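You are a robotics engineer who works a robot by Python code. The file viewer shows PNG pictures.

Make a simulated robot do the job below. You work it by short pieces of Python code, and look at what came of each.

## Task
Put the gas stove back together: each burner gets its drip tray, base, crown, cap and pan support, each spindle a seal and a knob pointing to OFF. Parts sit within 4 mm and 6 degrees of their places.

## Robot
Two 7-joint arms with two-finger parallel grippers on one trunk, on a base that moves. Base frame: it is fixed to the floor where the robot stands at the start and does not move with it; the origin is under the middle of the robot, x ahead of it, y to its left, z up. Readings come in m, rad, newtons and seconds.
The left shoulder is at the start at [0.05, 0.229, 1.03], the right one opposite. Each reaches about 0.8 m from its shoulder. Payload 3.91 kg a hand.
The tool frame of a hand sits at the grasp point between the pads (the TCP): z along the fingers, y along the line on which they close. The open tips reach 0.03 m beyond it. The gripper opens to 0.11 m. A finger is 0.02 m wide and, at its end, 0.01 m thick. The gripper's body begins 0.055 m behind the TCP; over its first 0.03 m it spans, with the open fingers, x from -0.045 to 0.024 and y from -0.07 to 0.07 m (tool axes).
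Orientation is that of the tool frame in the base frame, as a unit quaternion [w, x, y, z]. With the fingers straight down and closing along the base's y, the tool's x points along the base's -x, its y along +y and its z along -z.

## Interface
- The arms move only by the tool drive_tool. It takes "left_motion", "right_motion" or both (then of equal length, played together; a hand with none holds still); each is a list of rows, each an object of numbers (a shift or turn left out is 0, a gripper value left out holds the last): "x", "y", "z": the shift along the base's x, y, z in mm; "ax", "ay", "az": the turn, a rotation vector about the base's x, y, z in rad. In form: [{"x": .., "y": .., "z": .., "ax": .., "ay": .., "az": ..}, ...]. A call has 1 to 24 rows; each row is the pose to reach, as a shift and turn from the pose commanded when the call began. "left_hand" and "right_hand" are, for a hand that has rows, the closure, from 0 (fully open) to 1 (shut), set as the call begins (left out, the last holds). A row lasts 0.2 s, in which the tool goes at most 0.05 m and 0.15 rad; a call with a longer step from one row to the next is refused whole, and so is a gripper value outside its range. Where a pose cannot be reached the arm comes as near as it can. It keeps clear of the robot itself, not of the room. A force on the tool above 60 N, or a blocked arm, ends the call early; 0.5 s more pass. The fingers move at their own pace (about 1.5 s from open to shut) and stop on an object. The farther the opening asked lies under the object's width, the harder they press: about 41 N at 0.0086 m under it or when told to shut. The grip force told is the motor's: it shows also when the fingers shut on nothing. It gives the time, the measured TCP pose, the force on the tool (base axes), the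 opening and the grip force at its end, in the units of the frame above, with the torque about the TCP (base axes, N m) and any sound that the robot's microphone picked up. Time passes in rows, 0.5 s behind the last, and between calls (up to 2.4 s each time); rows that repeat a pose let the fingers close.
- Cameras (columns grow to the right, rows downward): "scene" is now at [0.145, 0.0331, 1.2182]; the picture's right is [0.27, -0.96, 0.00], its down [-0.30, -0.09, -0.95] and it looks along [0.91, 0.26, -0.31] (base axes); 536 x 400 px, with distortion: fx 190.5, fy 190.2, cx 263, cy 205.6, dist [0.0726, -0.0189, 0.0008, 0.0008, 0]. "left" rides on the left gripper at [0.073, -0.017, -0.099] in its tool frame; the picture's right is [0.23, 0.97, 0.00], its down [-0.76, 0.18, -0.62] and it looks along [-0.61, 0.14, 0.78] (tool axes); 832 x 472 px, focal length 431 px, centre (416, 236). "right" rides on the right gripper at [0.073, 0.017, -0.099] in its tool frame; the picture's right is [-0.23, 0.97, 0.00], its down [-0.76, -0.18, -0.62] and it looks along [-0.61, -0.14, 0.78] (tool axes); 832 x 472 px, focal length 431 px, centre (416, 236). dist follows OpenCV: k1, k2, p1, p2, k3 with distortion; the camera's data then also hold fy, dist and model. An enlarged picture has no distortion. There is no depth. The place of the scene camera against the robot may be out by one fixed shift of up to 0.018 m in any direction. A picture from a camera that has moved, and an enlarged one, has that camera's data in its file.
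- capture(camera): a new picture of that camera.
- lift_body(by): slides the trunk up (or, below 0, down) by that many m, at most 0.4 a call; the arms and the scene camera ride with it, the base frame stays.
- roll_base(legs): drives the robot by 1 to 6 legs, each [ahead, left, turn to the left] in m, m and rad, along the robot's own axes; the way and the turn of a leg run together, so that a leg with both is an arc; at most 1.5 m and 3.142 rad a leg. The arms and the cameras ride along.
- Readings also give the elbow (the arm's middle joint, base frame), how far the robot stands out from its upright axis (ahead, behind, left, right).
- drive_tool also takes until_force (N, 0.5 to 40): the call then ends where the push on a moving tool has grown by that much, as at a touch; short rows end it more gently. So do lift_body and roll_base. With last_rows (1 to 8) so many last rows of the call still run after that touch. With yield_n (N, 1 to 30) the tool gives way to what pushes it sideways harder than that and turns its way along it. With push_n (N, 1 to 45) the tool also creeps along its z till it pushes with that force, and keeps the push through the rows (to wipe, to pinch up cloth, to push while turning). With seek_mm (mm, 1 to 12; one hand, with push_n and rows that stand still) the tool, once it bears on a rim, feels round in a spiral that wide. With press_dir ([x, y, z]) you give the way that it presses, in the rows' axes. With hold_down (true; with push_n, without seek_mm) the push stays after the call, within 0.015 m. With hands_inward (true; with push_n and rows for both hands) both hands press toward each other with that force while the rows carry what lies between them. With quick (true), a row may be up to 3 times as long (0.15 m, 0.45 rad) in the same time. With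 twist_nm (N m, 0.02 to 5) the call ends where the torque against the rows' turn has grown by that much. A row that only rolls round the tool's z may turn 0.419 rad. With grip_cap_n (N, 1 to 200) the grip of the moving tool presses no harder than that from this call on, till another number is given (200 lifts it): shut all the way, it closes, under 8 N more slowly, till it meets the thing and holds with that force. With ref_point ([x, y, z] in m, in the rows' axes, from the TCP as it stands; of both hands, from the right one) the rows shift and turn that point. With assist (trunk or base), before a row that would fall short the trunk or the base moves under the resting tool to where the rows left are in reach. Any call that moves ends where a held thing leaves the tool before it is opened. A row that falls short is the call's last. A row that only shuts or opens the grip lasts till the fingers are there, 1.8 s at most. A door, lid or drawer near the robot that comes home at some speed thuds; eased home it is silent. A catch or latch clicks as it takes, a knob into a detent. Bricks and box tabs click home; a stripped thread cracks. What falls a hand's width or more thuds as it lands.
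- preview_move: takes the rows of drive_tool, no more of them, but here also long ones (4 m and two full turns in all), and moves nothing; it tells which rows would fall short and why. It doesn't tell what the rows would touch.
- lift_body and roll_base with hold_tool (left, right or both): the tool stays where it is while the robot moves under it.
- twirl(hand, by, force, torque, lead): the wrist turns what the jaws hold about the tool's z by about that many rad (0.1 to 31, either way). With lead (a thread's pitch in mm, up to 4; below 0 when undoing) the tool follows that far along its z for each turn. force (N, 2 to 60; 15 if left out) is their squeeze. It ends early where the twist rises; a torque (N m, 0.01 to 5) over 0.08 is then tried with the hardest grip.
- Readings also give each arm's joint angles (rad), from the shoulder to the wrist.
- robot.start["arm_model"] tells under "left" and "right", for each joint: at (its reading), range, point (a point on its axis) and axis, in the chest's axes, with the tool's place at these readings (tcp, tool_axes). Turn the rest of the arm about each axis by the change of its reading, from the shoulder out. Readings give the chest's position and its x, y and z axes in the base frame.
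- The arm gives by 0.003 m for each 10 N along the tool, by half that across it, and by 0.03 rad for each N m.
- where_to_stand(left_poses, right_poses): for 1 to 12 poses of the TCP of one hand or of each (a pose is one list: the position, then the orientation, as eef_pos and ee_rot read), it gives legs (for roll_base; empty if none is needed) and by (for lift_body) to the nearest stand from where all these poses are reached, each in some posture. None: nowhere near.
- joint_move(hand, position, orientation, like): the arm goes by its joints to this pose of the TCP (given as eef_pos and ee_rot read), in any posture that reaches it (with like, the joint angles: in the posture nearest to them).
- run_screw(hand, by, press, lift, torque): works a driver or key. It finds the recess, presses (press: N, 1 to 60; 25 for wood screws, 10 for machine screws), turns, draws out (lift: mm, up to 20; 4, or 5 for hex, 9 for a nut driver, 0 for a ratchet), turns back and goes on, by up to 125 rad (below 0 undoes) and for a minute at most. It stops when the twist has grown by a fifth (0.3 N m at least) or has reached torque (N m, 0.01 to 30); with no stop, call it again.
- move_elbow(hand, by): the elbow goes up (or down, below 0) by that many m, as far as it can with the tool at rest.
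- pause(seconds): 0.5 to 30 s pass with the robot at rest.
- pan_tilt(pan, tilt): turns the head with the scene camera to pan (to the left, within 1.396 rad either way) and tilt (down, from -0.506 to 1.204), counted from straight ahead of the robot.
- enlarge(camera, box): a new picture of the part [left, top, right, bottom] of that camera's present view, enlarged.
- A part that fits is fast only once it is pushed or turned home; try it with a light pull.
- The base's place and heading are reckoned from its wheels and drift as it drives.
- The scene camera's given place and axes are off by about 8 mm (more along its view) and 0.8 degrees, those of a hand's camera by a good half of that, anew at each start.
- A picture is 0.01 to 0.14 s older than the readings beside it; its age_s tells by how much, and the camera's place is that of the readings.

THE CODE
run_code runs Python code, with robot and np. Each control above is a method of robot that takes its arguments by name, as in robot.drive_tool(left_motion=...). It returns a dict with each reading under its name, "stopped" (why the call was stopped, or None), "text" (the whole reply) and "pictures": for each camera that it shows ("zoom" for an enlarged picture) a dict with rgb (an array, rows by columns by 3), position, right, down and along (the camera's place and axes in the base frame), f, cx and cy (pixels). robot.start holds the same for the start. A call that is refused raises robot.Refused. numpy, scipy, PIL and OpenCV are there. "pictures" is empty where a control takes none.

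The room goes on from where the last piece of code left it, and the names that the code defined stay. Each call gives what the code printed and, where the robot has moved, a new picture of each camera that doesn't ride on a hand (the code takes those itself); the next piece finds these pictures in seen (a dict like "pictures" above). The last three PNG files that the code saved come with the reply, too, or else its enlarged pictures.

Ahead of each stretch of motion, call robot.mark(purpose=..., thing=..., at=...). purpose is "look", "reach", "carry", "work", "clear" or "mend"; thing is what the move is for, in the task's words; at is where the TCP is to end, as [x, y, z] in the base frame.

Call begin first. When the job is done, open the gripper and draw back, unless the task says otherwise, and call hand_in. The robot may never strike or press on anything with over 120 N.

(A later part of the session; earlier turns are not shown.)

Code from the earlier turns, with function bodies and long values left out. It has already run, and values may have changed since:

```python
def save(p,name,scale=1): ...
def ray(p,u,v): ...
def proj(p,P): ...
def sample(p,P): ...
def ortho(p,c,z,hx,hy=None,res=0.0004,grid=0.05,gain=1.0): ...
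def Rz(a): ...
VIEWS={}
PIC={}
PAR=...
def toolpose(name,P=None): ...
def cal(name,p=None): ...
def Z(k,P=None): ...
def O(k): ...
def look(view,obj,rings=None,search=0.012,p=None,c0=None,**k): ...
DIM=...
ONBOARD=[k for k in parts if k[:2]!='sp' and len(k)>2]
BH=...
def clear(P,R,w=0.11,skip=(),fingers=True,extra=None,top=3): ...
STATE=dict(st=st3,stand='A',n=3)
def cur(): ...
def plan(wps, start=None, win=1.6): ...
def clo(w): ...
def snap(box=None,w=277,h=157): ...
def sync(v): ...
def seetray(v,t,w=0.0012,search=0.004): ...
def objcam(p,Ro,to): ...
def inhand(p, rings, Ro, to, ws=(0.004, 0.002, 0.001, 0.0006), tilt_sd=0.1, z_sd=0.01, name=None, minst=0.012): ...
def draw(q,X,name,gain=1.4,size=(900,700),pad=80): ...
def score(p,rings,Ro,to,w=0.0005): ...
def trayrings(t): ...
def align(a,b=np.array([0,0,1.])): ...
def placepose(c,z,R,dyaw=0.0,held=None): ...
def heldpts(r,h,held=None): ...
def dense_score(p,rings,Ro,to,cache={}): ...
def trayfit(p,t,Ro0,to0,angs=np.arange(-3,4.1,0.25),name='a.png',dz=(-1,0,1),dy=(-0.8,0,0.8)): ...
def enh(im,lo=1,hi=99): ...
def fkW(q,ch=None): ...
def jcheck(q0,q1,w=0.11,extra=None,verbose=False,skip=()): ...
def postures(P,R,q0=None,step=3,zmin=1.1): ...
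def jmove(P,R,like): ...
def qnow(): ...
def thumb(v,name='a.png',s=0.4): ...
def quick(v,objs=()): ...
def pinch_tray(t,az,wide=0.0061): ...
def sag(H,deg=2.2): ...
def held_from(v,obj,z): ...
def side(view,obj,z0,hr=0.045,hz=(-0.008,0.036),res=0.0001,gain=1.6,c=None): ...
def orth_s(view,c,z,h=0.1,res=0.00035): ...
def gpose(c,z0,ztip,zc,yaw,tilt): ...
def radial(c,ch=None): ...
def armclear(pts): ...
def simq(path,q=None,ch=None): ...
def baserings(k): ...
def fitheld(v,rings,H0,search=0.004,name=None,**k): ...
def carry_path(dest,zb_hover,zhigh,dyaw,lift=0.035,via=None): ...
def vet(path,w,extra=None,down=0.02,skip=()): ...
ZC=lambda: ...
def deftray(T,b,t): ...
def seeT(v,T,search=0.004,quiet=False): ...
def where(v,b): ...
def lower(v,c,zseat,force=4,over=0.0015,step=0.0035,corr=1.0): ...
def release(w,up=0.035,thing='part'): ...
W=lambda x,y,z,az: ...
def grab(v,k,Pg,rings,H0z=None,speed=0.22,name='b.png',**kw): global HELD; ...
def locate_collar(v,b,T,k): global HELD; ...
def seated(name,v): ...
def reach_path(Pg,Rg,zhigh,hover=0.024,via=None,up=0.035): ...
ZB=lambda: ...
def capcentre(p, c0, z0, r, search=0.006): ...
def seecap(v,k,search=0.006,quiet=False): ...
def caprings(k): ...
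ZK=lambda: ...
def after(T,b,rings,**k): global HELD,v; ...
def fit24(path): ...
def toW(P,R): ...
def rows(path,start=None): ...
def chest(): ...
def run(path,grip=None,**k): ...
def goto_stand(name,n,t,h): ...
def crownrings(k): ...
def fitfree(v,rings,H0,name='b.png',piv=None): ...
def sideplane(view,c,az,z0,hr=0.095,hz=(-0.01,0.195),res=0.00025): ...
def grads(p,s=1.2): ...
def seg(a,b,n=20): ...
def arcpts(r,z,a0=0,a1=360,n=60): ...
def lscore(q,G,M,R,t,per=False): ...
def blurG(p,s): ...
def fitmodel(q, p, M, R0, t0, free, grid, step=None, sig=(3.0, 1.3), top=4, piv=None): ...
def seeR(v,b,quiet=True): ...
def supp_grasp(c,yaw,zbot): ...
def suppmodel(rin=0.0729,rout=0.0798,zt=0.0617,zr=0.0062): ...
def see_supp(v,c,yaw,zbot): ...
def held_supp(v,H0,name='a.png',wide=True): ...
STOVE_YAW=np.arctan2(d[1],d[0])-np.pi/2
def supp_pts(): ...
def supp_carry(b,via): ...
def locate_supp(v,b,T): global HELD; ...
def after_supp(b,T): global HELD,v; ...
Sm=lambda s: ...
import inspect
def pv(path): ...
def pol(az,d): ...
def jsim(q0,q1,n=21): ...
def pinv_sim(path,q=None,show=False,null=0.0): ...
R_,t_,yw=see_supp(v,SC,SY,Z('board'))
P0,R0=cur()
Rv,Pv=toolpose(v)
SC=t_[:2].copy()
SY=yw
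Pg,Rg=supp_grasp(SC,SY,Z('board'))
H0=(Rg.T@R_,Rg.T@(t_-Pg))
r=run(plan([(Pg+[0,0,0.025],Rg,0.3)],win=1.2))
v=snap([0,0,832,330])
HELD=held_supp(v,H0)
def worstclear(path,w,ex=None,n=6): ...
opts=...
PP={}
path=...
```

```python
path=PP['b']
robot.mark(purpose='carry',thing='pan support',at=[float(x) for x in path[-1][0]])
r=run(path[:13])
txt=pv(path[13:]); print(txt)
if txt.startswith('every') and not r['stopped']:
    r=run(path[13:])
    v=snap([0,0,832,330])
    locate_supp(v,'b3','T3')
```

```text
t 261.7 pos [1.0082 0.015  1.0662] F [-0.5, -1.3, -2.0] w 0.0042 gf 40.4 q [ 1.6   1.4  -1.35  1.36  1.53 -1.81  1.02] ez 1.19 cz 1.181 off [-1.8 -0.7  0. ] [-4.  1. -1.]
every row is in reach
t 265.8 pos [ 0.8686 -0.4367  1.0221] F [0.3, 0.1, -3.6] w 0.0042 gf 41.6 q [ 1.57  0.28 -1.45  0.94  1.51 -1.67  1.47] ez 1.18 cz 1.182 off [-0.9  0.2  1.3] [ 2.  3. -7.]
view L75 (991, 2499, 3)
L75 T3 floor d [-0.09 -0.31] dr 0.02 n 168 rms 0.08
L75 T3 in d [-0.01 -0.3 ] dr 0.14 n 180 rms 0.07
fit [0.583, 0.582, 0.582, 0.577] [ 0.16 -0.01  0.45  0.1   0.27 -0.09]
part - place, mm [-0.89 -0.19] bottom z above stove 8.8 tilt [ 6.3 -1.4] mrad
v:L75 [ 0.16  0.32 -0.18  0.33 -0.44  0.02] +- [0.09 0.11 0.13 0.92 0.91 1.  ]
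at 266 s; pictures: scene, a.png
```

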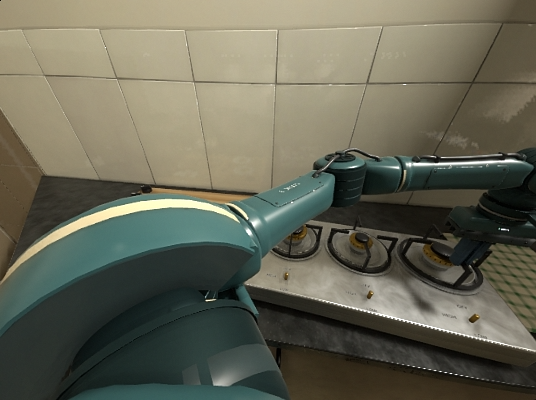

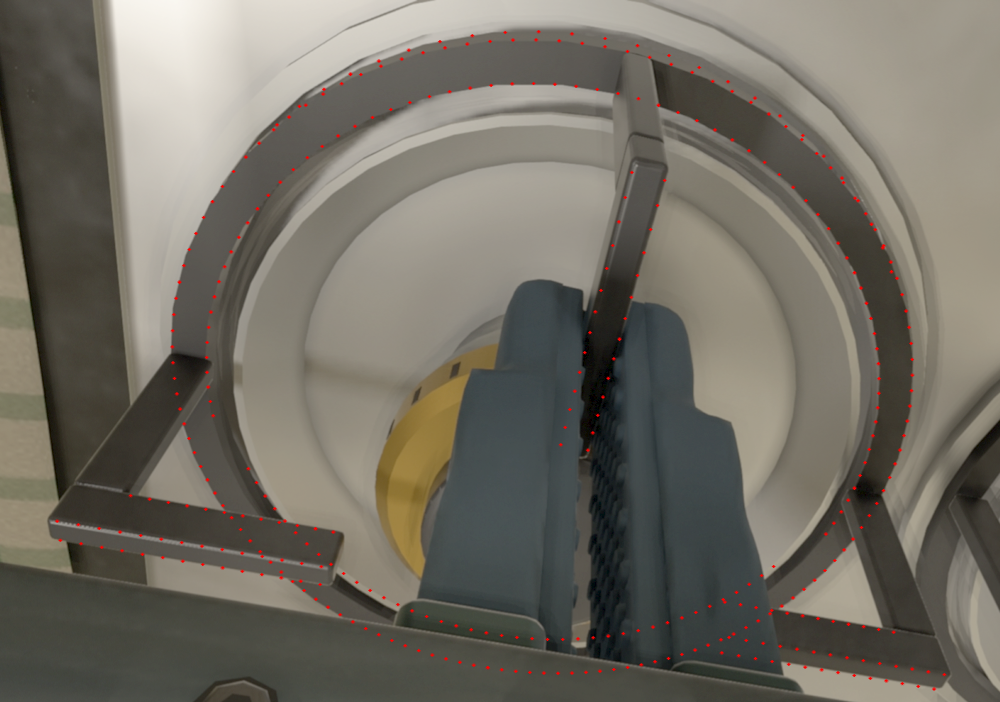

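```python
r=lower(v,O('b3'),Z('stove'),corr=0.9,step=0.0025)
after_supp('b3','T3')
v=list(VIEWS)[-1]
```

```text
t 267.1 pos [ 0.8687 -0.4371  1.0132] F [-1.9, 0.0, -0.6] w 0.0042 gf 40.6 q [ 1.56  0.28 -1.45  0.94  1.49 -1.65  1.47] ez 1.18 cz 1.182 off [-0.9 -0.4  2. ] [ 0. -4.  4.]
part bottom above its seat, mm: 0.5
view L76 (1201, 2499, 3)
fit [0.573, 0.572, 0.57, 0.57] [ 0.09 -0.03 -0.07 -0.08  0.06 -0.07]
part - place, mm [ 0.12 -0.6 ] bottom z above stove 0.5 tilt [5.3 0.2] mrad
at 267 s; pictures: scene, a.png
```

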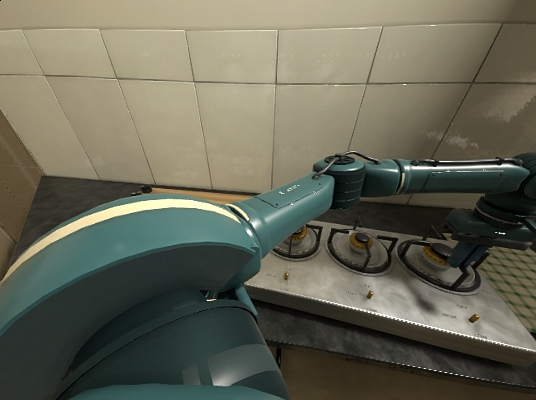

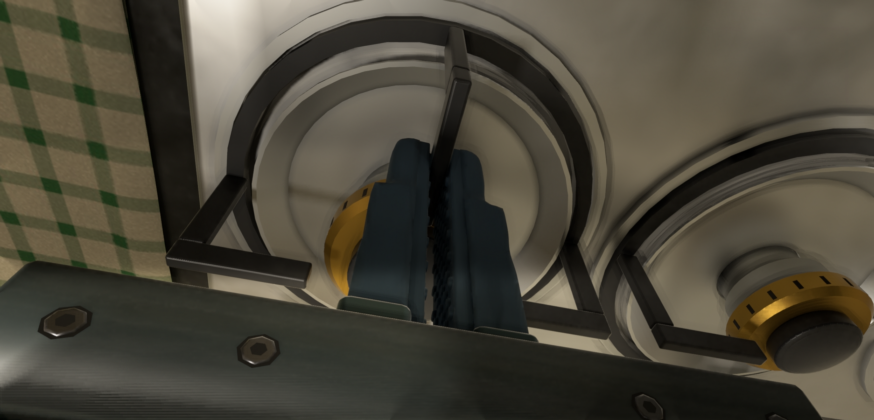

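```python
BH['b3']=[(.081,.062)]
print(caprings('capS'))
gl=[k for k,vv in globals().items() if k.isupper() and not k.startswith('_')]
print(gl)
for k in gl:
    x=globals()[k]
    if isinstance(x,dict) and any(isinstance(kk,tuple) and len(kk)==2 and str(kk[0]).startswith(('seal','sp')) for kk in x):
        print(k,{kk:vv for kk,vv in x.items() if str(kk[0]).startswith(('seal','sp'))} if len(x)<200 else len(x))
for k in PAR:
    if 'seal' in k or 'sp' in k[:5] : print(k,PAR[k])
print(DIM)
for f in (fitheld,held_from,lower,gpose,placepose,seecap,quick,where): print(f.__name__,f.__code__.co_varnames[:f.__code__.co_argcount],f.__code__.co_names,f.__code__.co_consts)
thumb(v)
```

```text
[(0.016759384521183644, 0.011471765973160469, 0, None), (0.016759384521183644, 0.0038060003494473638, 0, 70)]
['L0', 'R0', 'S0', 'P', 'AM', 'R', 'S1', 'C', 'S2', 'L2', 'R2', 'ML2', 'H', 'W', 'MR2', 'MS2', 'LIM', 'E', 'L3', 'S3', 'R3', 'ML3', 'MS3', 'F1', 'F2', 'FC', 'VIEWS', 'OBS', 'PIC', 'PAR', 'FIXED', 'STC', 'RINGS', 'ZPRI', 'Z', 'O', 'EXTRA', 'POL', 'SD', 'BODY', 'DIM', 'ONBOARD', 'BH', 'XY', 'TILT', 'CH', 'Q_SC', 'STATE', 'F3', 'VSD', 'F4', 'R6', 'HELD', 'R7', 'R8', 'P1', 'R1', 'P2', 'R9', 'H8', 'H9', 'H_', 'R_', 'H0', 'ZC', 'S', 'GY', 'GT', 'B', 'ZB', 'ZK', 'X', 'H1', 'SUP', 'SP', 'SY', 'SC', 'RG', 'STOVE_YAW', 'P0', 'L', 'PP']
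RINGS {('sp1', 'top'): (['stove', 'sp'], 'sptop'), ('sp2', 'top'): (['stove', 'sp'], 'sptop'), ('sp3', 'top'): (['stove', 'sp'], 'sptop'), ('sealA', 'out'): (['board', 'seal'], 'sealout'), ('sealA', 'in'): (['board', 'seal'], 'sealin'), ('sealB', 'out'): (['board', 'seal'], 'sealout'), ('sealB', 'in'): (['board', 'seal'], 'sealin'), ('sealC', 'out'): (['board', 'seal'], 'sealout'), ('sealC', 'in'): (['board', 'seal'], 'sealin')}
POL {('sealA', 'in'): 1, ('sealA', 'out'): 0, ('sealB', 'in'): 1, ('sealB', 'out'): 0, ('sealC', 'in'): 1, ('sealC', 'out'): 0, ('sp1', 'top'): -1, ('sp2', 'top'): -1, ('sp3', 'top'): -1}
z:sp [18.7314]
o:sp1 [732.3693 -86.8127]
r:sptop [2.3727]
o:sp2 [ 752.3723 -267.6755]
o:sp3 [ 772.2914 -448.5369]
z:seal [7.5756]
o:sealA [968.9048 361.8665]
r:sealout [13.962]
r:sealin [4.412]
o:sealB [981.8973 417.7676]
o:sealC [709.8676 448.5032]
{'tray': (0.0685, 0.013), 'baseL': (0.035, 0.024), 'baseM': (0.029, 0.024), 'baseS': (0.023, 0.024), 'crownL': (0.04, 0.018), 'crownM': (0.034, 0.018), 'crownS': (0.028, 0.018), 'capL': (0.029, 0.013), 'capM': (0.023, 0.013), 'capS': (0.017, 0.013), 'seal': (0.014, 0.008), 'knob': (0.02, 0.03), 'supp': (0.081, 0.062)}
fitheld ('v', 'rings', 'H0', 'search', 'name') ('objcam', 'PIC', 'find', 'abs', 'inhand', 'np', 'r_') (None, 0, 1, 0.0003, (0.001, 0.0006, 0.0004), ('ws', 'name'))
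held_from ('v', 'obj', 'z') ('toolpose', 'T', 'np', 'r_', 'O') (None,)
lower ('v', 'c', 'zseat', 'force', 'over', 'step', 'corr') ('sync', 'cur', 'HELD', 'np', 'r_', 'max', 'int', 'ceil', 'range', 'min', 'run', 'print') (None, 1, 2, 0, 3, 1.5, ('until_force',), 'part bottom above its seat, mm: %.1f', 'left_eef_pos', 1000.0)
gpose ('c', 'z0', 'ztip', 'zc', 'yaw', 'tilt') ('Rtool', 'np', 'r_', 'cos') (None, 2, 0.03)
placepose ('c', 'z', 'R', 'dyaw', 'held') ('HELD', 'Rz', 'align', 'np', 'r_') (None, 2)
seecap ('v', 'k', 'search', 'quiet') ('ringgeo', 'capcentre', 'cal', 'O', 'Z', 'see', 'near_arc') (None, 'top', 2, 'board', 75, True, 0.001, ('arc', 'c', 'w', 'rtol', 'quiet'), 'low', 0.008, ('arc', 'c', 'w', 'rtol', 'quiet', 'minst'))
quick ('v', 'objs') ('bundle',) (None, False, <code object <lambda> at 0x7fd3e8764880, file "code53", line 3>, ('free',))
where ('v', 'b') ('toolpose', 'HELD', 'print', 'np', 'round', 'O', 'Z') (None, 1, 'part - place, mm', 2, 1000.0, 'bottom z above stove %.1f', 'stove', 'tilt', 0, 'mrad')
at 267 s; pictures: a.png
```

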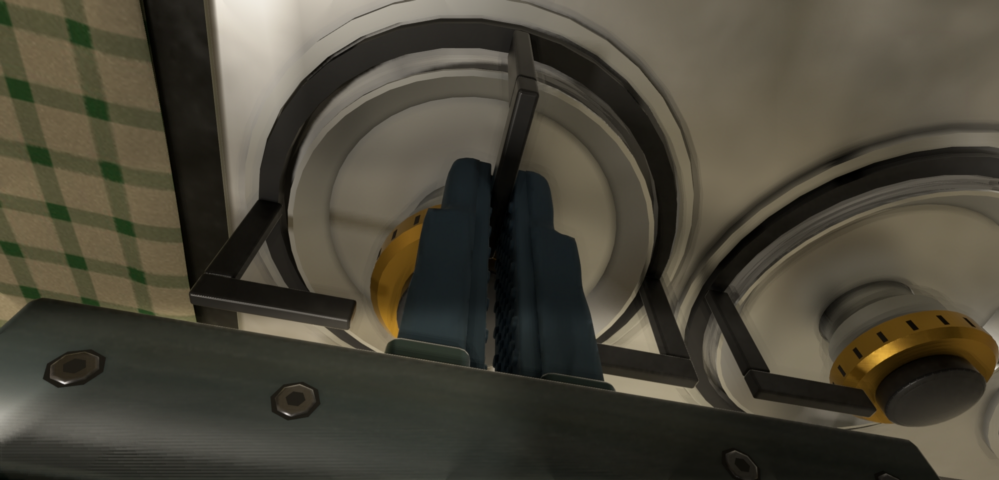

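```python
P0,R0=cur(); Rv,Pv=toolpose(v); print((Pv-P0)*1e3); sync(v)
GY=np.radians(48); GT=0
Pg,Rg=gpose(O('sealA'),Z('board'),0.002,0.005,GY,GT)
path=reach_path(Pg,Rg,1.06,hover=0.016,via=[(0.92,-0.28,1.058,0.15),(0.975,-0.07,1.055,0.45),(0.985,0.18,1.02,0.8)],up=0.035)
print(len(path),worstclear(path+[(Pg,Rg)],0.042)); qe=pinv_sim(path+[(Pg,Rg)]); simq(path); print(pv(path+[(Pg,Rg)]))
for P,R in path: print(np.round(P,3))
thumb(v)
```

```text
[ 0.1148 -0.438   1.7943]
26 [('b3', (-14, 0)), ('board', (2, 26)), ('sealA', (7, 26)), ('knobA', (19, 22)), ('b2', (26, 4)), ('sealB', (26, 26))]
   pinv: end [ 1.44  1.68 -1.96  0.68  2.   -1.27  0.48] err 0.000 margin 0.24 elbow low 1.18 dq 0.14
model: end q [ 1.62  1.71 -1.97  0.7   1.84 -1.34  0.51] margin 0.29 q4 0.70..1.54 elbow low 1.17 end 1.17 err 0.000 ('wall', 119)
every row is in reach
[ 0.87  -0.437  1.013]
[ 0.87  -0.437  1.023]
[ 0.872 -0.431  1.043]
[ 0.882 -0.397  1.051]
[ 0.896 -0.354  1.053]
[ 0.91  -0.311  1.056]
[ 0.923 -0.268  1.058]
[ 0.935 -0.224  1.057]
[ 0.946 -0.18   1.057]
[ 0.958 -0.137  1.056]
[ 0.969 -0.093  1.055]
[ 0.976 -0.049  1.052]
[ 0.978 -0.004  1.046]
[0.979 0.041 1.039]
[0.981 0.086 1.033]
[0.983 0.131 1.027]
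[0.984 0.173 1.02 ]
[0.983 0.206 1.008]
[0.98  0.235 0.995]
[0.978 0.264 0.982]
[0.975 0.292 0.969]
[0.973 0.321 0.956]
[0.97  0.349 0.943]
[0.969 0.362 0.93 ]
[0.969 0.362 0.922]
[0.969 0.362 0.92 ]
at 267 s; pictures: scene, a.png
```

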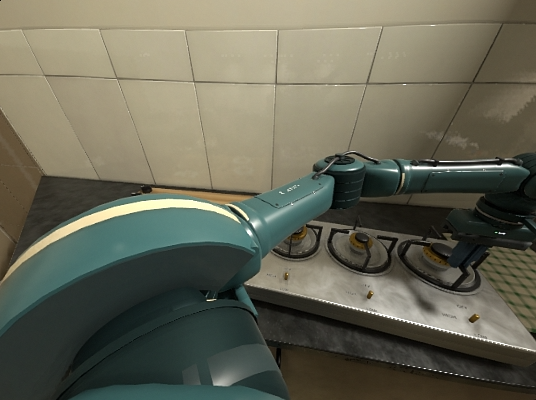

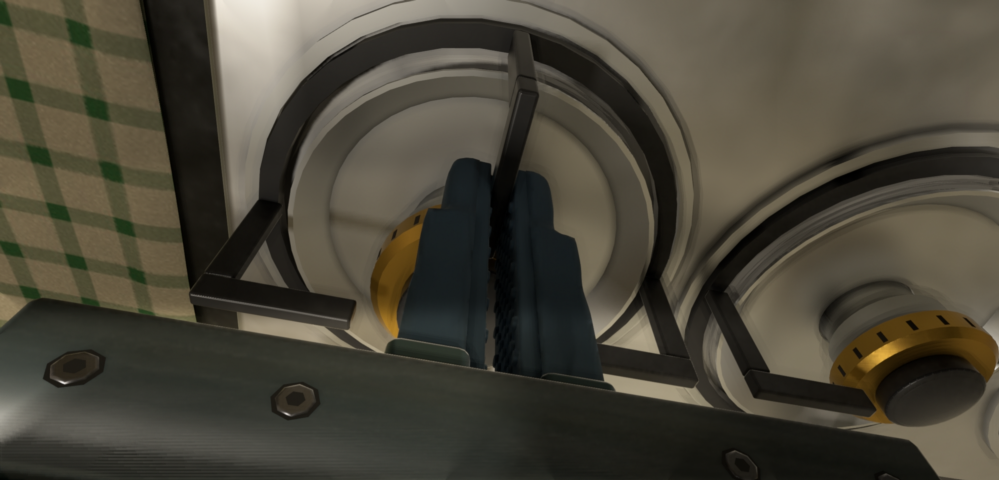

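```python
STATE['pose']=(P0,R0)
path=reach_path(Pg,Rg,1.06,hover=0.016,via=[(0.905,-0.28,1.057,0.15),(0.95,-0.07,1.055,0.45),(0.975,0.22,1.0,0.85)],up=0.035)
print(len(path),worstclear(path+[(Pg,Rg)],0.042)); qe=pinv_sim(path+[(Pg,Rg)]); txt=pv(path+[(Pg,Rg)]); print(txt)
assert txt.startswith('every')
robot.mark(purpose='reach',thing='seal',at=[float(x) for x in Pg])
r=run(path,grip=clo(0.042))
v=snap([0,0,832,330])
look(v,'sealA',search=0.006); quick(v,['sealA'])
P0,R0=cur(); Rv,Pv=toolpose(v); print((Pv-P0)*1e3, O('sealA'))
thumb(v)
```

```text
25 [('b3', (-16, 0)), ('board', (2, 25)), ('sealA', (7, 25)), ('knobA', (18, 21)), ('b1', (21, 11)), ('b2', (25, 4))]
   pinv: end [ 1.43  1.68 -1.96  0.68  2.   -1.26  0.48] err 0.000 margin 0.24 elbow low 1.18 dq 0.15
every row is in reach
t 273.6 pos [0.969  0.3627 0.9181] F [-0.3, 0.2, 1.0] w 0.0425 gf 0.1 q [ 1.39  1.7  -1.84  0.7   1.93 -1.31  0.5 ] ez 1.18 cz 1.180 off [ 0.1  0.8 -1.9] [1. 3. 3.]
view L77 (991, 2499, 3)
L77 sealA out d [0.46 0.05] dr 0.07 n 108 rms 0.04
L77 sealA in d [0.47 0.07] dr 0.13 n 120 rms 0.02
[ 0.171   0.8921 -2.3859] [0.9689 0.3619]
at 274 s; pictures: scene, a.png
```

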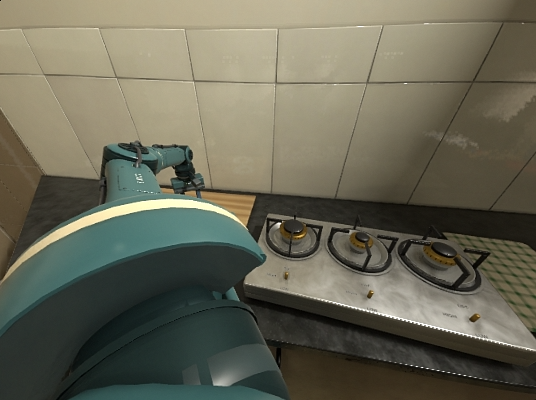

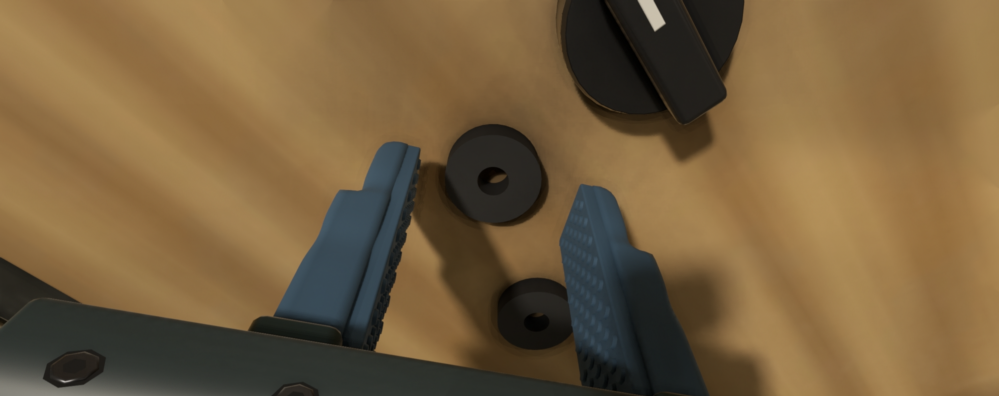

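```python
def sealrings(): return [(PAR['r:sealout'][0]*1e-3,Z('seal'),0,None),(PAR['r:sealin'][0]*1e-3,Z('seal'),1,None),(PAR['r:sealout'][0]*1e-3,0.0,0,65)]
print(sealrings())
Pg,_=gpose(O('sealA'),Z('board'),0.0014,0.005,GY,GT)
v=grab(v,'sealA',Pg,sealrings(),speed=0.16,grip_cap_n=32)
print(HELD)
```

```text
[(np.float64(0.01396203915789153), 0.007575568309213263, 0, None), (np.float64(0.004411983585148522), 0.007575568309213263, 1, None), (np.float64(0.01396203915789153), 0.0, 0, 65)]
t 274.7 pos [0.9687 0.3605 0.9068] F [0.1, -0.2, 0.2] w 0.0425 gf 0.0 q [ 1.38  1.69 -1.88  0.7   1.98 -1.27  0.5 ] ez 1.18 cz 1.180 off [-0.2 -1.4  3.4] [ 2. -2. -1.]
t 275.6 pos [0.9687 0.3606 0.9068] F [0.3, 0.6, -0.7] w 0.0256 gf 28.9 q [ 1.38  1.69 -1.88  0.7   1.98 -1.27  0.5 ] ez 1.18 cz 1.180 off [-0.2 -1.1  3. ] [ 1. -0. -3.]
view L78 (1200, 1920, 3)
in hand: shift [-0.31 -0.38  0.8 ] tilt deg [-0.01  0.17] inliers  127/150(-0.02) 146/146(0.12) 143/150(0.01) | at [-0.64 -0.16 33.32]
(array([[-0.6675, -0.7446, -0.0003],
       [-0.7446,  0.6675,  0.0002],
       [ 0.0001,  0.0003, -1.    ]]), array([-0.0006, -0.0002,  0.0333]))
at 276 s; pictures: scene, b.png
```

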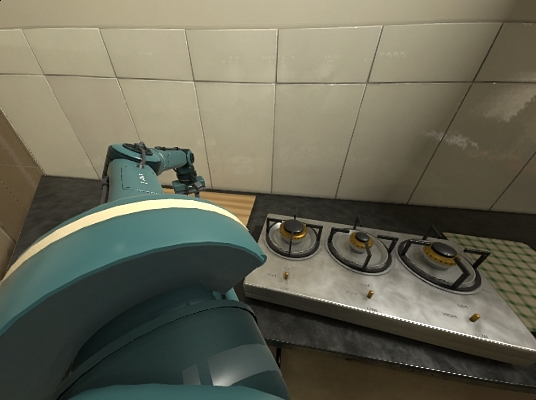

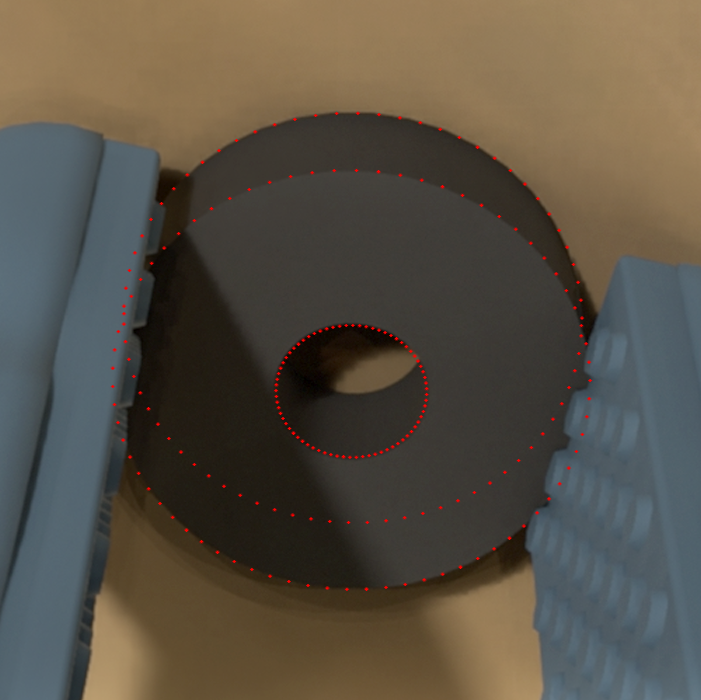

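```python
sync(v)
ZS=lambda: Z('stove')+Z('sp')
via=[(0.975,0.30,0.96,0.08),(0.975,0.15,1.025,0.25),(0.955,-0.06,1.055,0.5),(0.88,-0.27,1.058,0.78),(0.80,-0.41,1.05,0.95)]
path,Pe,Re=carry_path(O('sp3'),ZS()+0.009,1.05,np.radians(-80),via=via)
exs=heldpts(0.014,0.008)
print(len(path),worstclear(path,0.027,exs)); qe=pinv_sim(path); simq(path); print(pv(path))
for P,R in path: print(np.round(P,3))
thumb(v)
```

```text
28 [('board', (9, 0)), ('sp3', (12, 27)), ('knobA', (20, 1)), ('b1', (20, 11)), ('b2', (24, 19)), ('b3', (26, 20))]
   pinv: end [ 1.49  0.27 -1.42  1.27  1.46 -1.67  1.13] err 0.000 margin 0.20 elbow low 1.16 dq 0.16
model: end q [ 1.62  0.28 -1.63  1.27  1.63 -1.54  1.14] margin 0.21 q4 0.71..1.67 elbow low 1.18 end 1.19 err 0.000 ('wall', 119)
every row is in reach
[0.969 0.36  0.914]
[0.969 0.357 0.935]
[0.972 0.33  0.951]
[0.975 0.291 0.964]
[0.975 0.253 0.981]
[0.975 0.214 0.997]
[0.975 0.176 1.014]
[0.974 0.137 1.026]
[0.97  0.096 1.033]
[0.966 0.055 1.039]
[0.962 0.014 1.044]
[ 0.958 -0.027  1.05 ]
[ 0.951 -0.067  1.055]
[ 0.938 -0.106  1.056]
[ 0.924 -0.146  1.056]
[ 0.91  -0.185  1.057]
[ 0.896 -0.224  1.057]
[ 0.882 -0.263  1.058]
[ 0.863 -0.3    1.056]
[ 0.842 -0.336  1.054]
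[ 0.822 -0.372  1.052]
[ 0.799 -0.399  1.05 ]
[ 0.782 -0.412  1.041]
[ 0.776 -0.432  1.025]
[ 0.772 -0.446  1.01 ]
[ 0.772 -0.448  1.002]
[ 0.772 -0.448  0.997]
[ 0.772 -0.448  0.996]
at 276 s; pictures: scene, a.png
```

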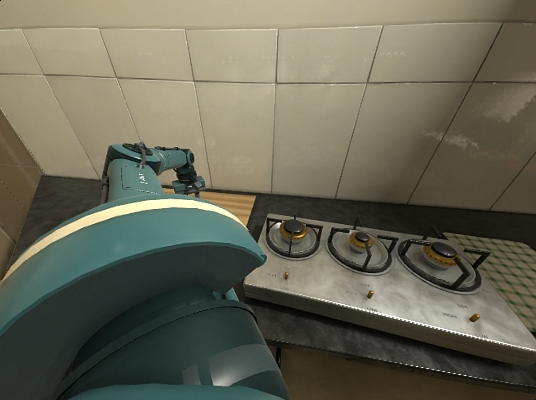

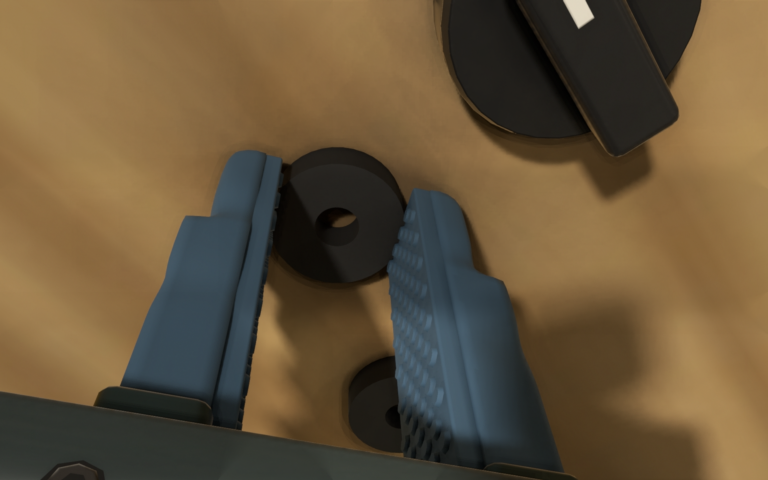

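```python
path[23]=(np.array([0.7745,-0.439,1.026]),path[23][1])
path[22]=(np.array([0.782,-0.418,1.040]),path[22][1])
robot.mark(purpose='carry',thing='seal',at=[float(O('sp3')[0]),float(O('sp3')[1]),0.968])
r=run(path[:24])
v=snap([200,0,680,330],160,91)
look(v,'sp3',search=0.004,w=0.0008,w2=0.0004,tol=0.00015,rtol=0.0006,minn=15)
im=PIC[v]['rgb']; print(im.shape)
from PIL import Image
Image.fromarray(im).resize((im.shape[1]//2,im.shape[0]//2),Image.LANCZOS).save('a.png')
```

```text
t 280.9 pos [ 0.7716 -0.4387  1.0254] F [-0.4, 0.3, 0.1] w 0.0256 gf 29.7 q [ 1.58  0.31 -1.46  1.31  1.54 -1.69  1.18] ez 1.18 cz 1.179 off [-2.9  0.3 -0.6] [-2. -5.  4.]
view L79 (1711, 2491, 3)
L79 sp3 top d [-0.58  0.89] dr -0.09 n 116 rms 0.04
(1711, 2491, 3)
at 281 s; pictures: scene, a.png
```

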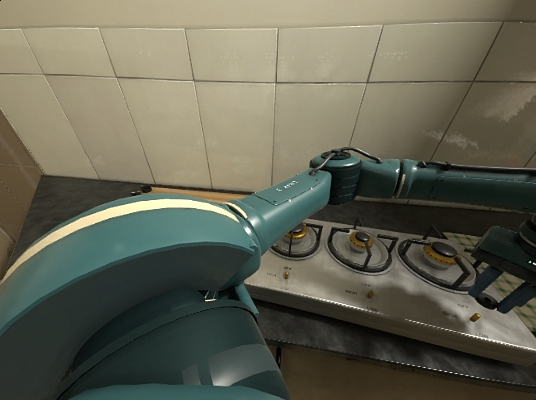

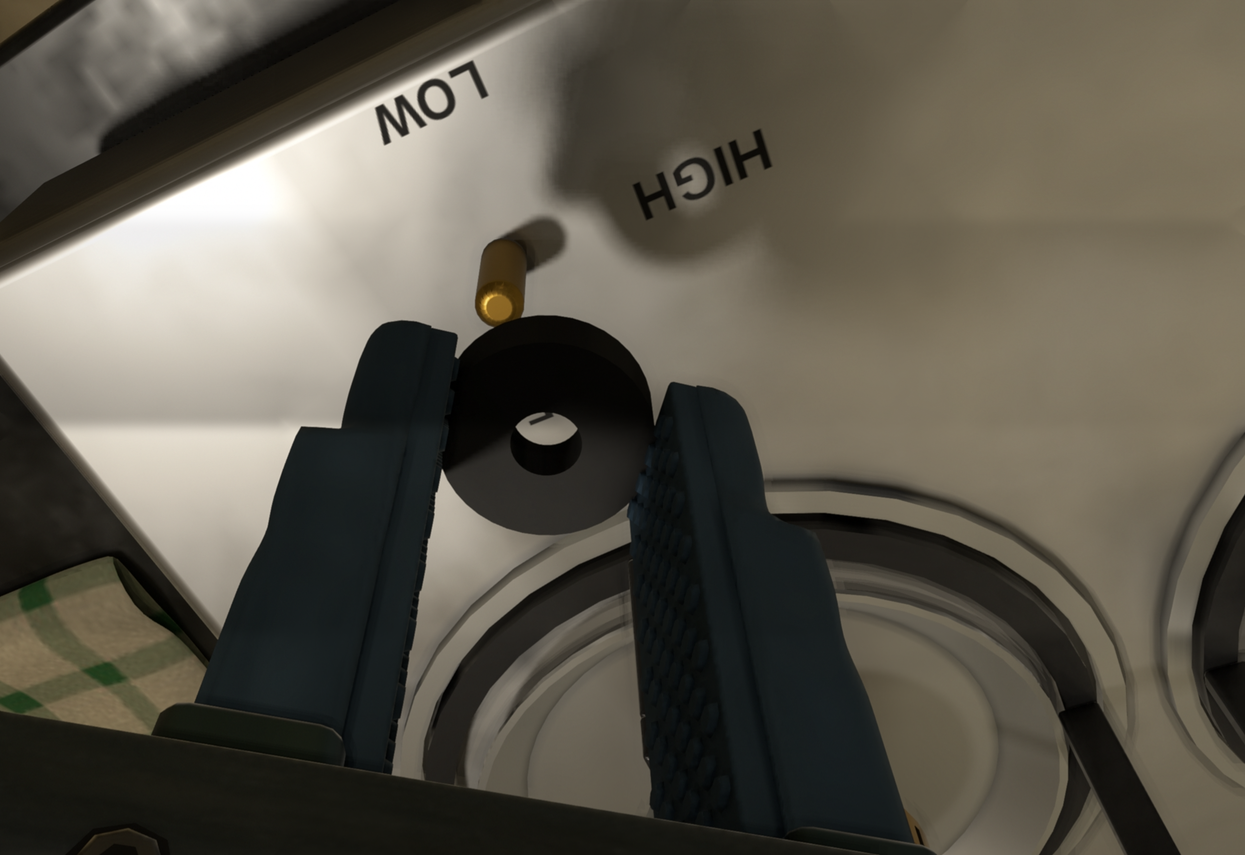

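```python
import cv2
from scipy.optimize import least_squares
from scipy.ndimage import map_coordinates, gaussian_filter, gaussian_filter1d
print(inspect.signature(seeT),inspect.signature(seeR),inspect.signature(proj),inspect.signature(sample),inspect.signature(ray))
try: seeT(v,'T3')
except Exception as e: print('seeT',e)
quick(v,['sp3'])
print(O('sp3'),PAR['v:'+v])
p=cal(v); print(p.keys())
o=ortho(p,O('sp3'),Z('stove'),0.06,res=0.00012,grid=0)
print(type(o),getattr(o,'shape',None))
save(o,'a.png') if isinstance(o,np.ndarray) else o.save('a.png')
```

```text
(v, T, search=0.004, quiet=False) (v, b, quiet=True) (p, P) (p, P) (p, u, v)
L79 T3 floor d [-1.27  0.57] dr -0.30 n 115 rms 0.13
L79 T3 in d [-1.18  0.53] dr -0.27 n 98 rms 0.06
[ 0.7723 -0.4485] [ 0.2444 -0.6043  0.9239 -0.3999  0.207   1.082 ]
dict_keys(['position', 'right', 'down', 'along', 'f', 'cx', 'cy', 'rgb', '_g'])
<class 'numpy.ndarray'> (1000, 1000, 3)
at 281 s; pictures: a.png
```

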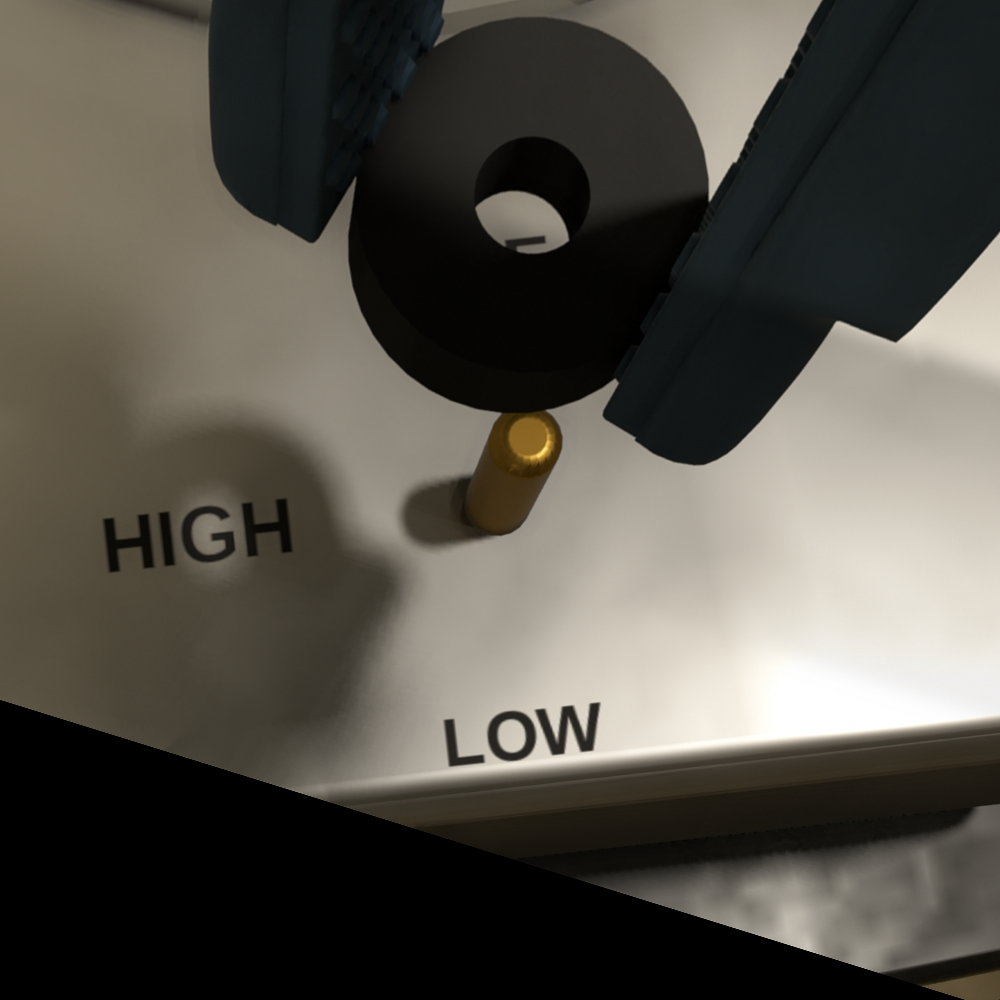

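```python
def spin_pts(p,c,r,z0,z1,arc=75):
    cam=np.array(p['position']); d=cam[:2]-c; D=np.linalg.norm(d); a0=np.arctan2(d[1],d[0]); da=np.arccos(r/D)
    A=[];Zs=[]
    for s in (1,-1):
        for z in np.linspace(z0+0.001,z1,24): A.append(a0+s*da); Zs.append(z)
    if arc:
        for a in np.radians(np.linspace(-arc,arc,30)): A.append(a0+a); Zs.append(z0)
    A=np.array(A);Zs=np.array(Zs); N=np.c_[np.cos(A),np.sin(A),0*A]
    return np.c_[c[0]+r*N[:,0],c[1]+r*N[:,1],Zs],N
def fit_spindle(p,c,r=0.004,z0=None,z1=None,freer=False,w=0.0012,arc=75,name=None):
    z0=Z('stove') if z0 is None else z0; z1=z0+0.016 if z1 is None else z1
    c=np.array(c,float)
    for ww in (w,0.0005,0.0003):
        X,N=spin_pts(p,c,r,z0,z1,arc); ss=np.linspace(-ww,ww,41)
        pts=X[:,None,:]+ss[None,:,None]*N[:,None,:]
        rgb=np.asarray(sample(p,pts.reshape(-1,3)),float).reshape(len(X),len(ss),-1)
        f=np.log((rgb[...,0]+6)/(rgb[...,2]+6))     # brass is red over blue
        g=-gaussian_filter1d(f,max(1,0.00008/(ss[1]-ss[0])),axis=1,order=1)
        k=np.clip(g.argmax(1),1,len(ss)-2); i=np.arange(len(X))
        den=g[i,k-1]-2*g[i,k]+g[i,k+1]; sub=np.where(np.abs(den)>1e-9,0.5*(g[i,k-1]-g[i,k+1])/np.where(np.abs(den)>1e-9,den,1),0)
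        s=ss[k]+np.clip(sub,-1,1)*(ss[1]-ss[0]); st=f[:,:6].mean(1)-f[:,-6:].mean(1); ok=st>0.25
        A=np.c_[N[ok,:2],np.ones(ok.sum())] if freer else N[ok,:2]
        x=least_squares(lambda x:(A@x-s[ok]*1e3),np.zeros(A.shape[1]),loss='soft_l1',f_scale=0.04).x
        c=c+x[:2]*1e-3
        if freer: r+=x[2]*1e-3
    rms=np.std(A@x-s[ok]*1e3)
    print('spindle',np.round(c*1e3,2),'r %.2f n %d/%d (arc %d) rms %.3f'%(r*1e3,ok.sum(),len(ok),ok[48:].sum(),rms))
    return c,r
c3,RSP=fit_spindle(p,O('sp3'),freer=True)
print((c3-O('sp3'))*1e3)
# print templates in the stove's frame, about the spindle
def flat(p,c,u0,u1,v0,v1,res=0.0001):
    e1=np.array([np.cos(STOVE_YAW),np.sin(STOVE_YAW)]); e2=np.array([-e1[1],e1[0]])
    U,V=np.meshgrid(np.arange(u0,u1,res),np.arange(v0,v1,res),indexing='ij')
    X=np.c_[c[0]+U.ravel()*e1[0]+V.ravel()*e2[0],c[1]+U.ravel()*e1[1]+V.ravel()*e2[1],np.full(U.size,Z('stove'))]
    g=np.asarray(sample(p,X),float).reshape(*U.shape,-1).mean(2)
    return g
def hp(g): 
    g=np.log(g+8); return (gaussian_filter(g,1.0)-gaussian_filter(g,12)).astype(np.float32)
TXT={'HIGH':(-0.0055,0.0055,0.0235,0.0495),'LOW':(-0.0325,-0.0235,-0.0115,0.0115)}
TPL={k:hp(flat(p,c3,*b)) for k,b in TXT.items()}
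im=np.vstack([np.pad(t,((2,2),(0,270-t.shape[1]))) for t in TPL.values()])[::-1,::-1]
Image.fromarray(np.uint8(np.clip(128+im*150,0,255))).resize((810,im.shape[0]*3)).save('a.png')
```

```text
spindle [ 772.11 -448.19] r 3.87 n 69/78 (arc 25) rms 0.050
[-0.1788  0.2989]
at 281 s; pictures: a.png
```

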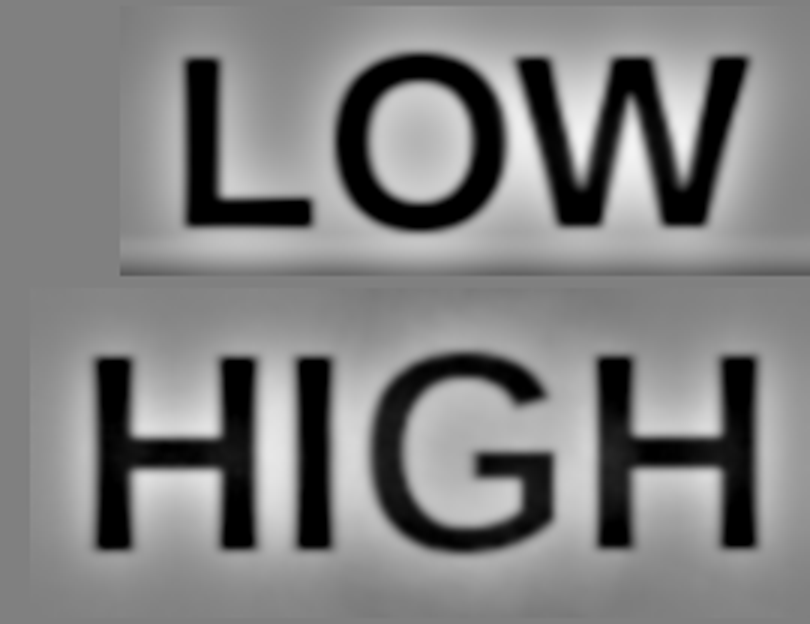

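```python
RSP=0.0039
SPC={'sp3':c3.copy(),'sp2':O('sp2')+(c3-O('sp3')),'sp1':O('sp1')+(c3-O('sp3'))}
def match_txt(p,c,m=0.004):
    e1=np.array([np.cos(STOVE_YAW),np.sin(STOVE_YAW)]); e2=np.array([-e1[1],e1[0]]); out=[]
    for k,b in TXT.items():
        big=hp(flat(p,c,b[0]-m,b[1]+m,b[2]-m,b[3]+m)); T=TPL[k]; n=T.shape[1]; M=int(round(m/0.0001))
        for j0,j1 in ((8,n//2),(n//2,n-8)):
            t=T[12:-8,j0:j1]; sc=cv2.matchTemplate(big[12:-8,j0:j1+2*M],t,cv2.TM_CCOEFF_NORMED)
            i,j=np.unravel_index(sc.argmax(),sc.shape)
            if sc.max()<0.7 or min(i,j)<1 or i>=sc.shape[0]-1 or j>=sc.shape[1]-1: continue
            di=0.5*(sc[i-1,j]-sc[i+1,j])/(sc[i-1,j]-2*sc[i,j]+sc[i+1,j]); dj=0.5*(sc[i,j-1]-sc[i,j+1])/(sc[i,j-1]-2*sc[i,j]+sc[i,j+1])
            X=c+e1*(b[0]+b[1])/2+e2*(b[2]+(j0+j1)/2*0.0001)
            out.append((X,X+(e1*(i+di-M)+e2*(j+dj-M))*0.0001,sc.max(),k))
    return out
def locate_sp(v,sp,z0=None,z1=None,usepin=True,arc=75,m=0.004):
    c=SPC[sp]
    for it in range(2):
        p=cal(v); cam=np.array(p['position']); h=cam[2]-Z('stove')
        ob=[(X,Xp,0.05) for X,Xp,s,k in match_txt(p,c,m)]
        nt=len(ob)
        if usepin and (it>0 or nt==0):
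            try:
                cp,_=fit_spindle(p,c,RSP,z0=z0,z1=z1,arc=arc,w=0.002 if nt==0 else 0.0012); print('  pin - print, mm',np.round((cp-c)*1e3,2))
                if nt<2: ob.append((c,cp,0.1))
            except Exception as e: print('pin',e)
        def res(x):
            d=x[:3]*1e-3; Rr=Rz(-x[3]*1e-3)[:2,:2]
            return np.concatenate([((cam[:2]+Rr@(X-cam[:2]-d[:2])*h/(h+d[2]))-Xp)*1e3/sd for X,Xp,sd in ob]+[[x[2]/1.0,x[3]/2.0]])
        s=least_squares(res,np.zeros(4)); 
        PAR['v:'+v][:3]+=s.x[:3]
        if it==0: print('prints',nt,'camera shift',np.round(s.x,2),'res',np.round(np.abs(res(s.x)[:-2]).max()*0.05,2))
    Rv,Pv=toolpose(v); X=Pv+Rv@HELD[1]; ax=Rv@HELD[0][:,2]
    print('part - pin, mm',np.round((X[:2]-c)*1e3,2),'bottom above stove %.1f'%((X[2]-Z('stove'))*1e3),'tilt mrad',np.round(ax[:2]*1e3,1))
    return X
def heldcrop(v,name='a.png',box=(230,40,620,330),gain=1.5):
    p=PIC[v]; k=p['f']/431.0; x0=p['cx']-416*k; y0=p['cy']-236*k
    im=Image.fromarray(np.uint8(255*np.clip(p['rgb']/255.0*gain,0,1)**0.85)).crop([int(x0+box[0]*k),int(y0+box[1]*k),int(x0+box[2]*k),int(y0+box[3]*k)])
    im.resize((1000,int(1000*im.size[1]/im.size[0])),Image.LANCZOS).save(name)
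HELD=fitheld(v,sealrings(),HELD,name='b.png',tilt_sd=0.003,z_sd=0.0003)
locate_sp(v,'sp3')
P0,R0=cur(); Rv,Pv=toolpose(v); print((Pv-P0)*1e3)
STATE['pose']=(0.5*(P0+Pv),R0)
Pe,Re=placepose(SPC['sp3'],ZS()+0.006,R0)
r=run(plan([(Pe+[0,0,0.008],Re,0.4),(Pe,Re,0.1)],win=1.3))
v=snap([200,0,680,330],160,91)
X=locate_sp(v,'sp3',z1=Z('stove')+0.005)
heldcrop(v)
```

```text
in hand: shift [-0.02  0.06 -0.12] tilt deg [-0.05  0.04] inliers  125/149(-0.06) 103/117(0.10) 146/150(0.01) | at [-0.67 -0.11 33.44]
Traceback (most recent call last):
  File "code169", line 19, in locate_sp
    ob=[(X,Xp,0.05) for X,Xp,s,k in match_txt(p,c,m)]
                                    ~~~~~~~~~^^^^^^^
  File "code169", line 6, in match_txt
    big=hp(flat(p,c,b[0]-m,b[1]+m,b[2]-m,b[3]+m)); T=TPL[k]; n=T.shape[1]; M=int(round(m/0.0001))
           ~~~~^^^^^^^^^^^^^^^^^^^^^^^^^^^^^^^^^
  File "code168", line 36, in flat
    g=np.asarray(sample(p,X),float).reshape(*U.shape,-1).mean(2)
                 ~~~~~~^^^^^
  File "code14", line 17, in sample
    return cv2.remap(p['rgb'],uv[:,0].reshape(sh),uv[:,1].reshape(sh),cv2.INTER_CUBIC)
           ~~~~~~~~~^^^^^^^^^^^^^^^^^^^^^^^^^^^^^^^^^^^^^^^^^^^^^^^^^^^^^^^^^^^^^^^^^^
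cv2.error: OpenCV(4.12.0) /io/opencv/modules/imgproc/src/imgwarp.cpp:1713: error: (-215:Assertion failed) dst.cols < SHRT_MAX && dst.rows < SHRT_MAX && src.cols < SHRT_MAX && src.rows < SHRT_MAX in function 'remap'
at 281 s; pictures: b.png
```

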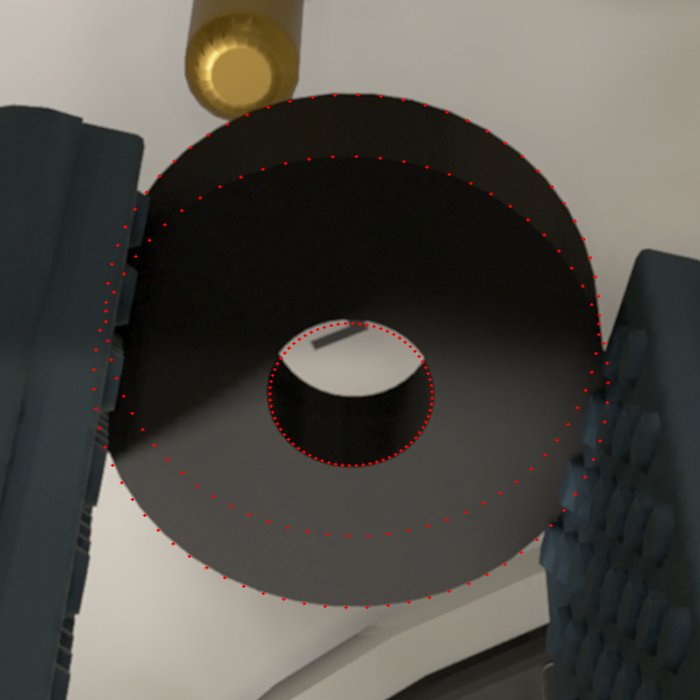

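```python
def flat(p,c,u0,u1,v0,v1,res=0.0001):
    e1=np.array([np.cos(STOVE_YAW),np.sin(STOVE_YAW)]); e2=np.array([-e1[1],e1[0]])
    U,V=np.meshgrid(np.arange(u0,u1,res),np.arange(v0,v1,res),indexing='ij')
    X=np.stack([c[0]+U*e1[0]+V*e2[0],c[1]+U*e1[1]+V*e2[1],np.full(U.shape,Z('stove'))],-1)
    return np.asarray(sample(p,X),float).reshape(*U.shape,-1).mean(2)
locate_sp(v,'sp3')
P0,R0=cur(); Rv,Pv=toolpose(v); print((Pv-P0)*1e3)
STATE['pose']=(0.5*(P0+Pv),R0)
Pe,Re=placepose(SPC['sp3'],ZS()+0.006,R0)
r=run(plan([(Pe+[0,0,0.008],Re,0.4),(Pe,Re,0.1)],win=1.3))
v=snap([200,0,680,330],160,91)
X=locate_sp(v,'sp3',z1=Z('stove')+0.005)
heldcrop(v)
```

```text
prints 4 camera shift [-0.01  0.    0.01 -0.07] res 0.0
spindle [ 772.15 -448.2 ] r 3.90 n 69/78 (arc 25) rms 0.045
  pin - print, mm [ 0.04 -0.01]
part - pin, mm [0.81 8.26] bottom above stove 57.8 tilt mrad [-4.1  0.9]
[-1.9856 -0.4878  0.3611]
t 282.1 pos [ 0.7716 -0.4485  0.9937] F [0.0, -0.1, -1.0] w 0.0256 gf 29.0 q [ 1.52  0.28 -1.48  1.28  1.5  -1.64  1.16] ez 1.17 cz 1.179 off [ 0.1 -0.7  0.5] [-1. -4.  3.]
view L80 (1711, 2491, 3)
prints 4 camera shift [ 0.18 -0.25  0.12  1.38] res 0.01
spindle [ 772.11 -448.3 ] r 3.90 n 23/78 (arc 23) rms 0.028
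  pin - print, mm [ 0.   -0.11]
part - pin, mm [ 0.38 -0.66] bottom above stove 25.5 tilt mrad [-2.9 -0.7]
at 282 s; pictures: scene, a.png
```

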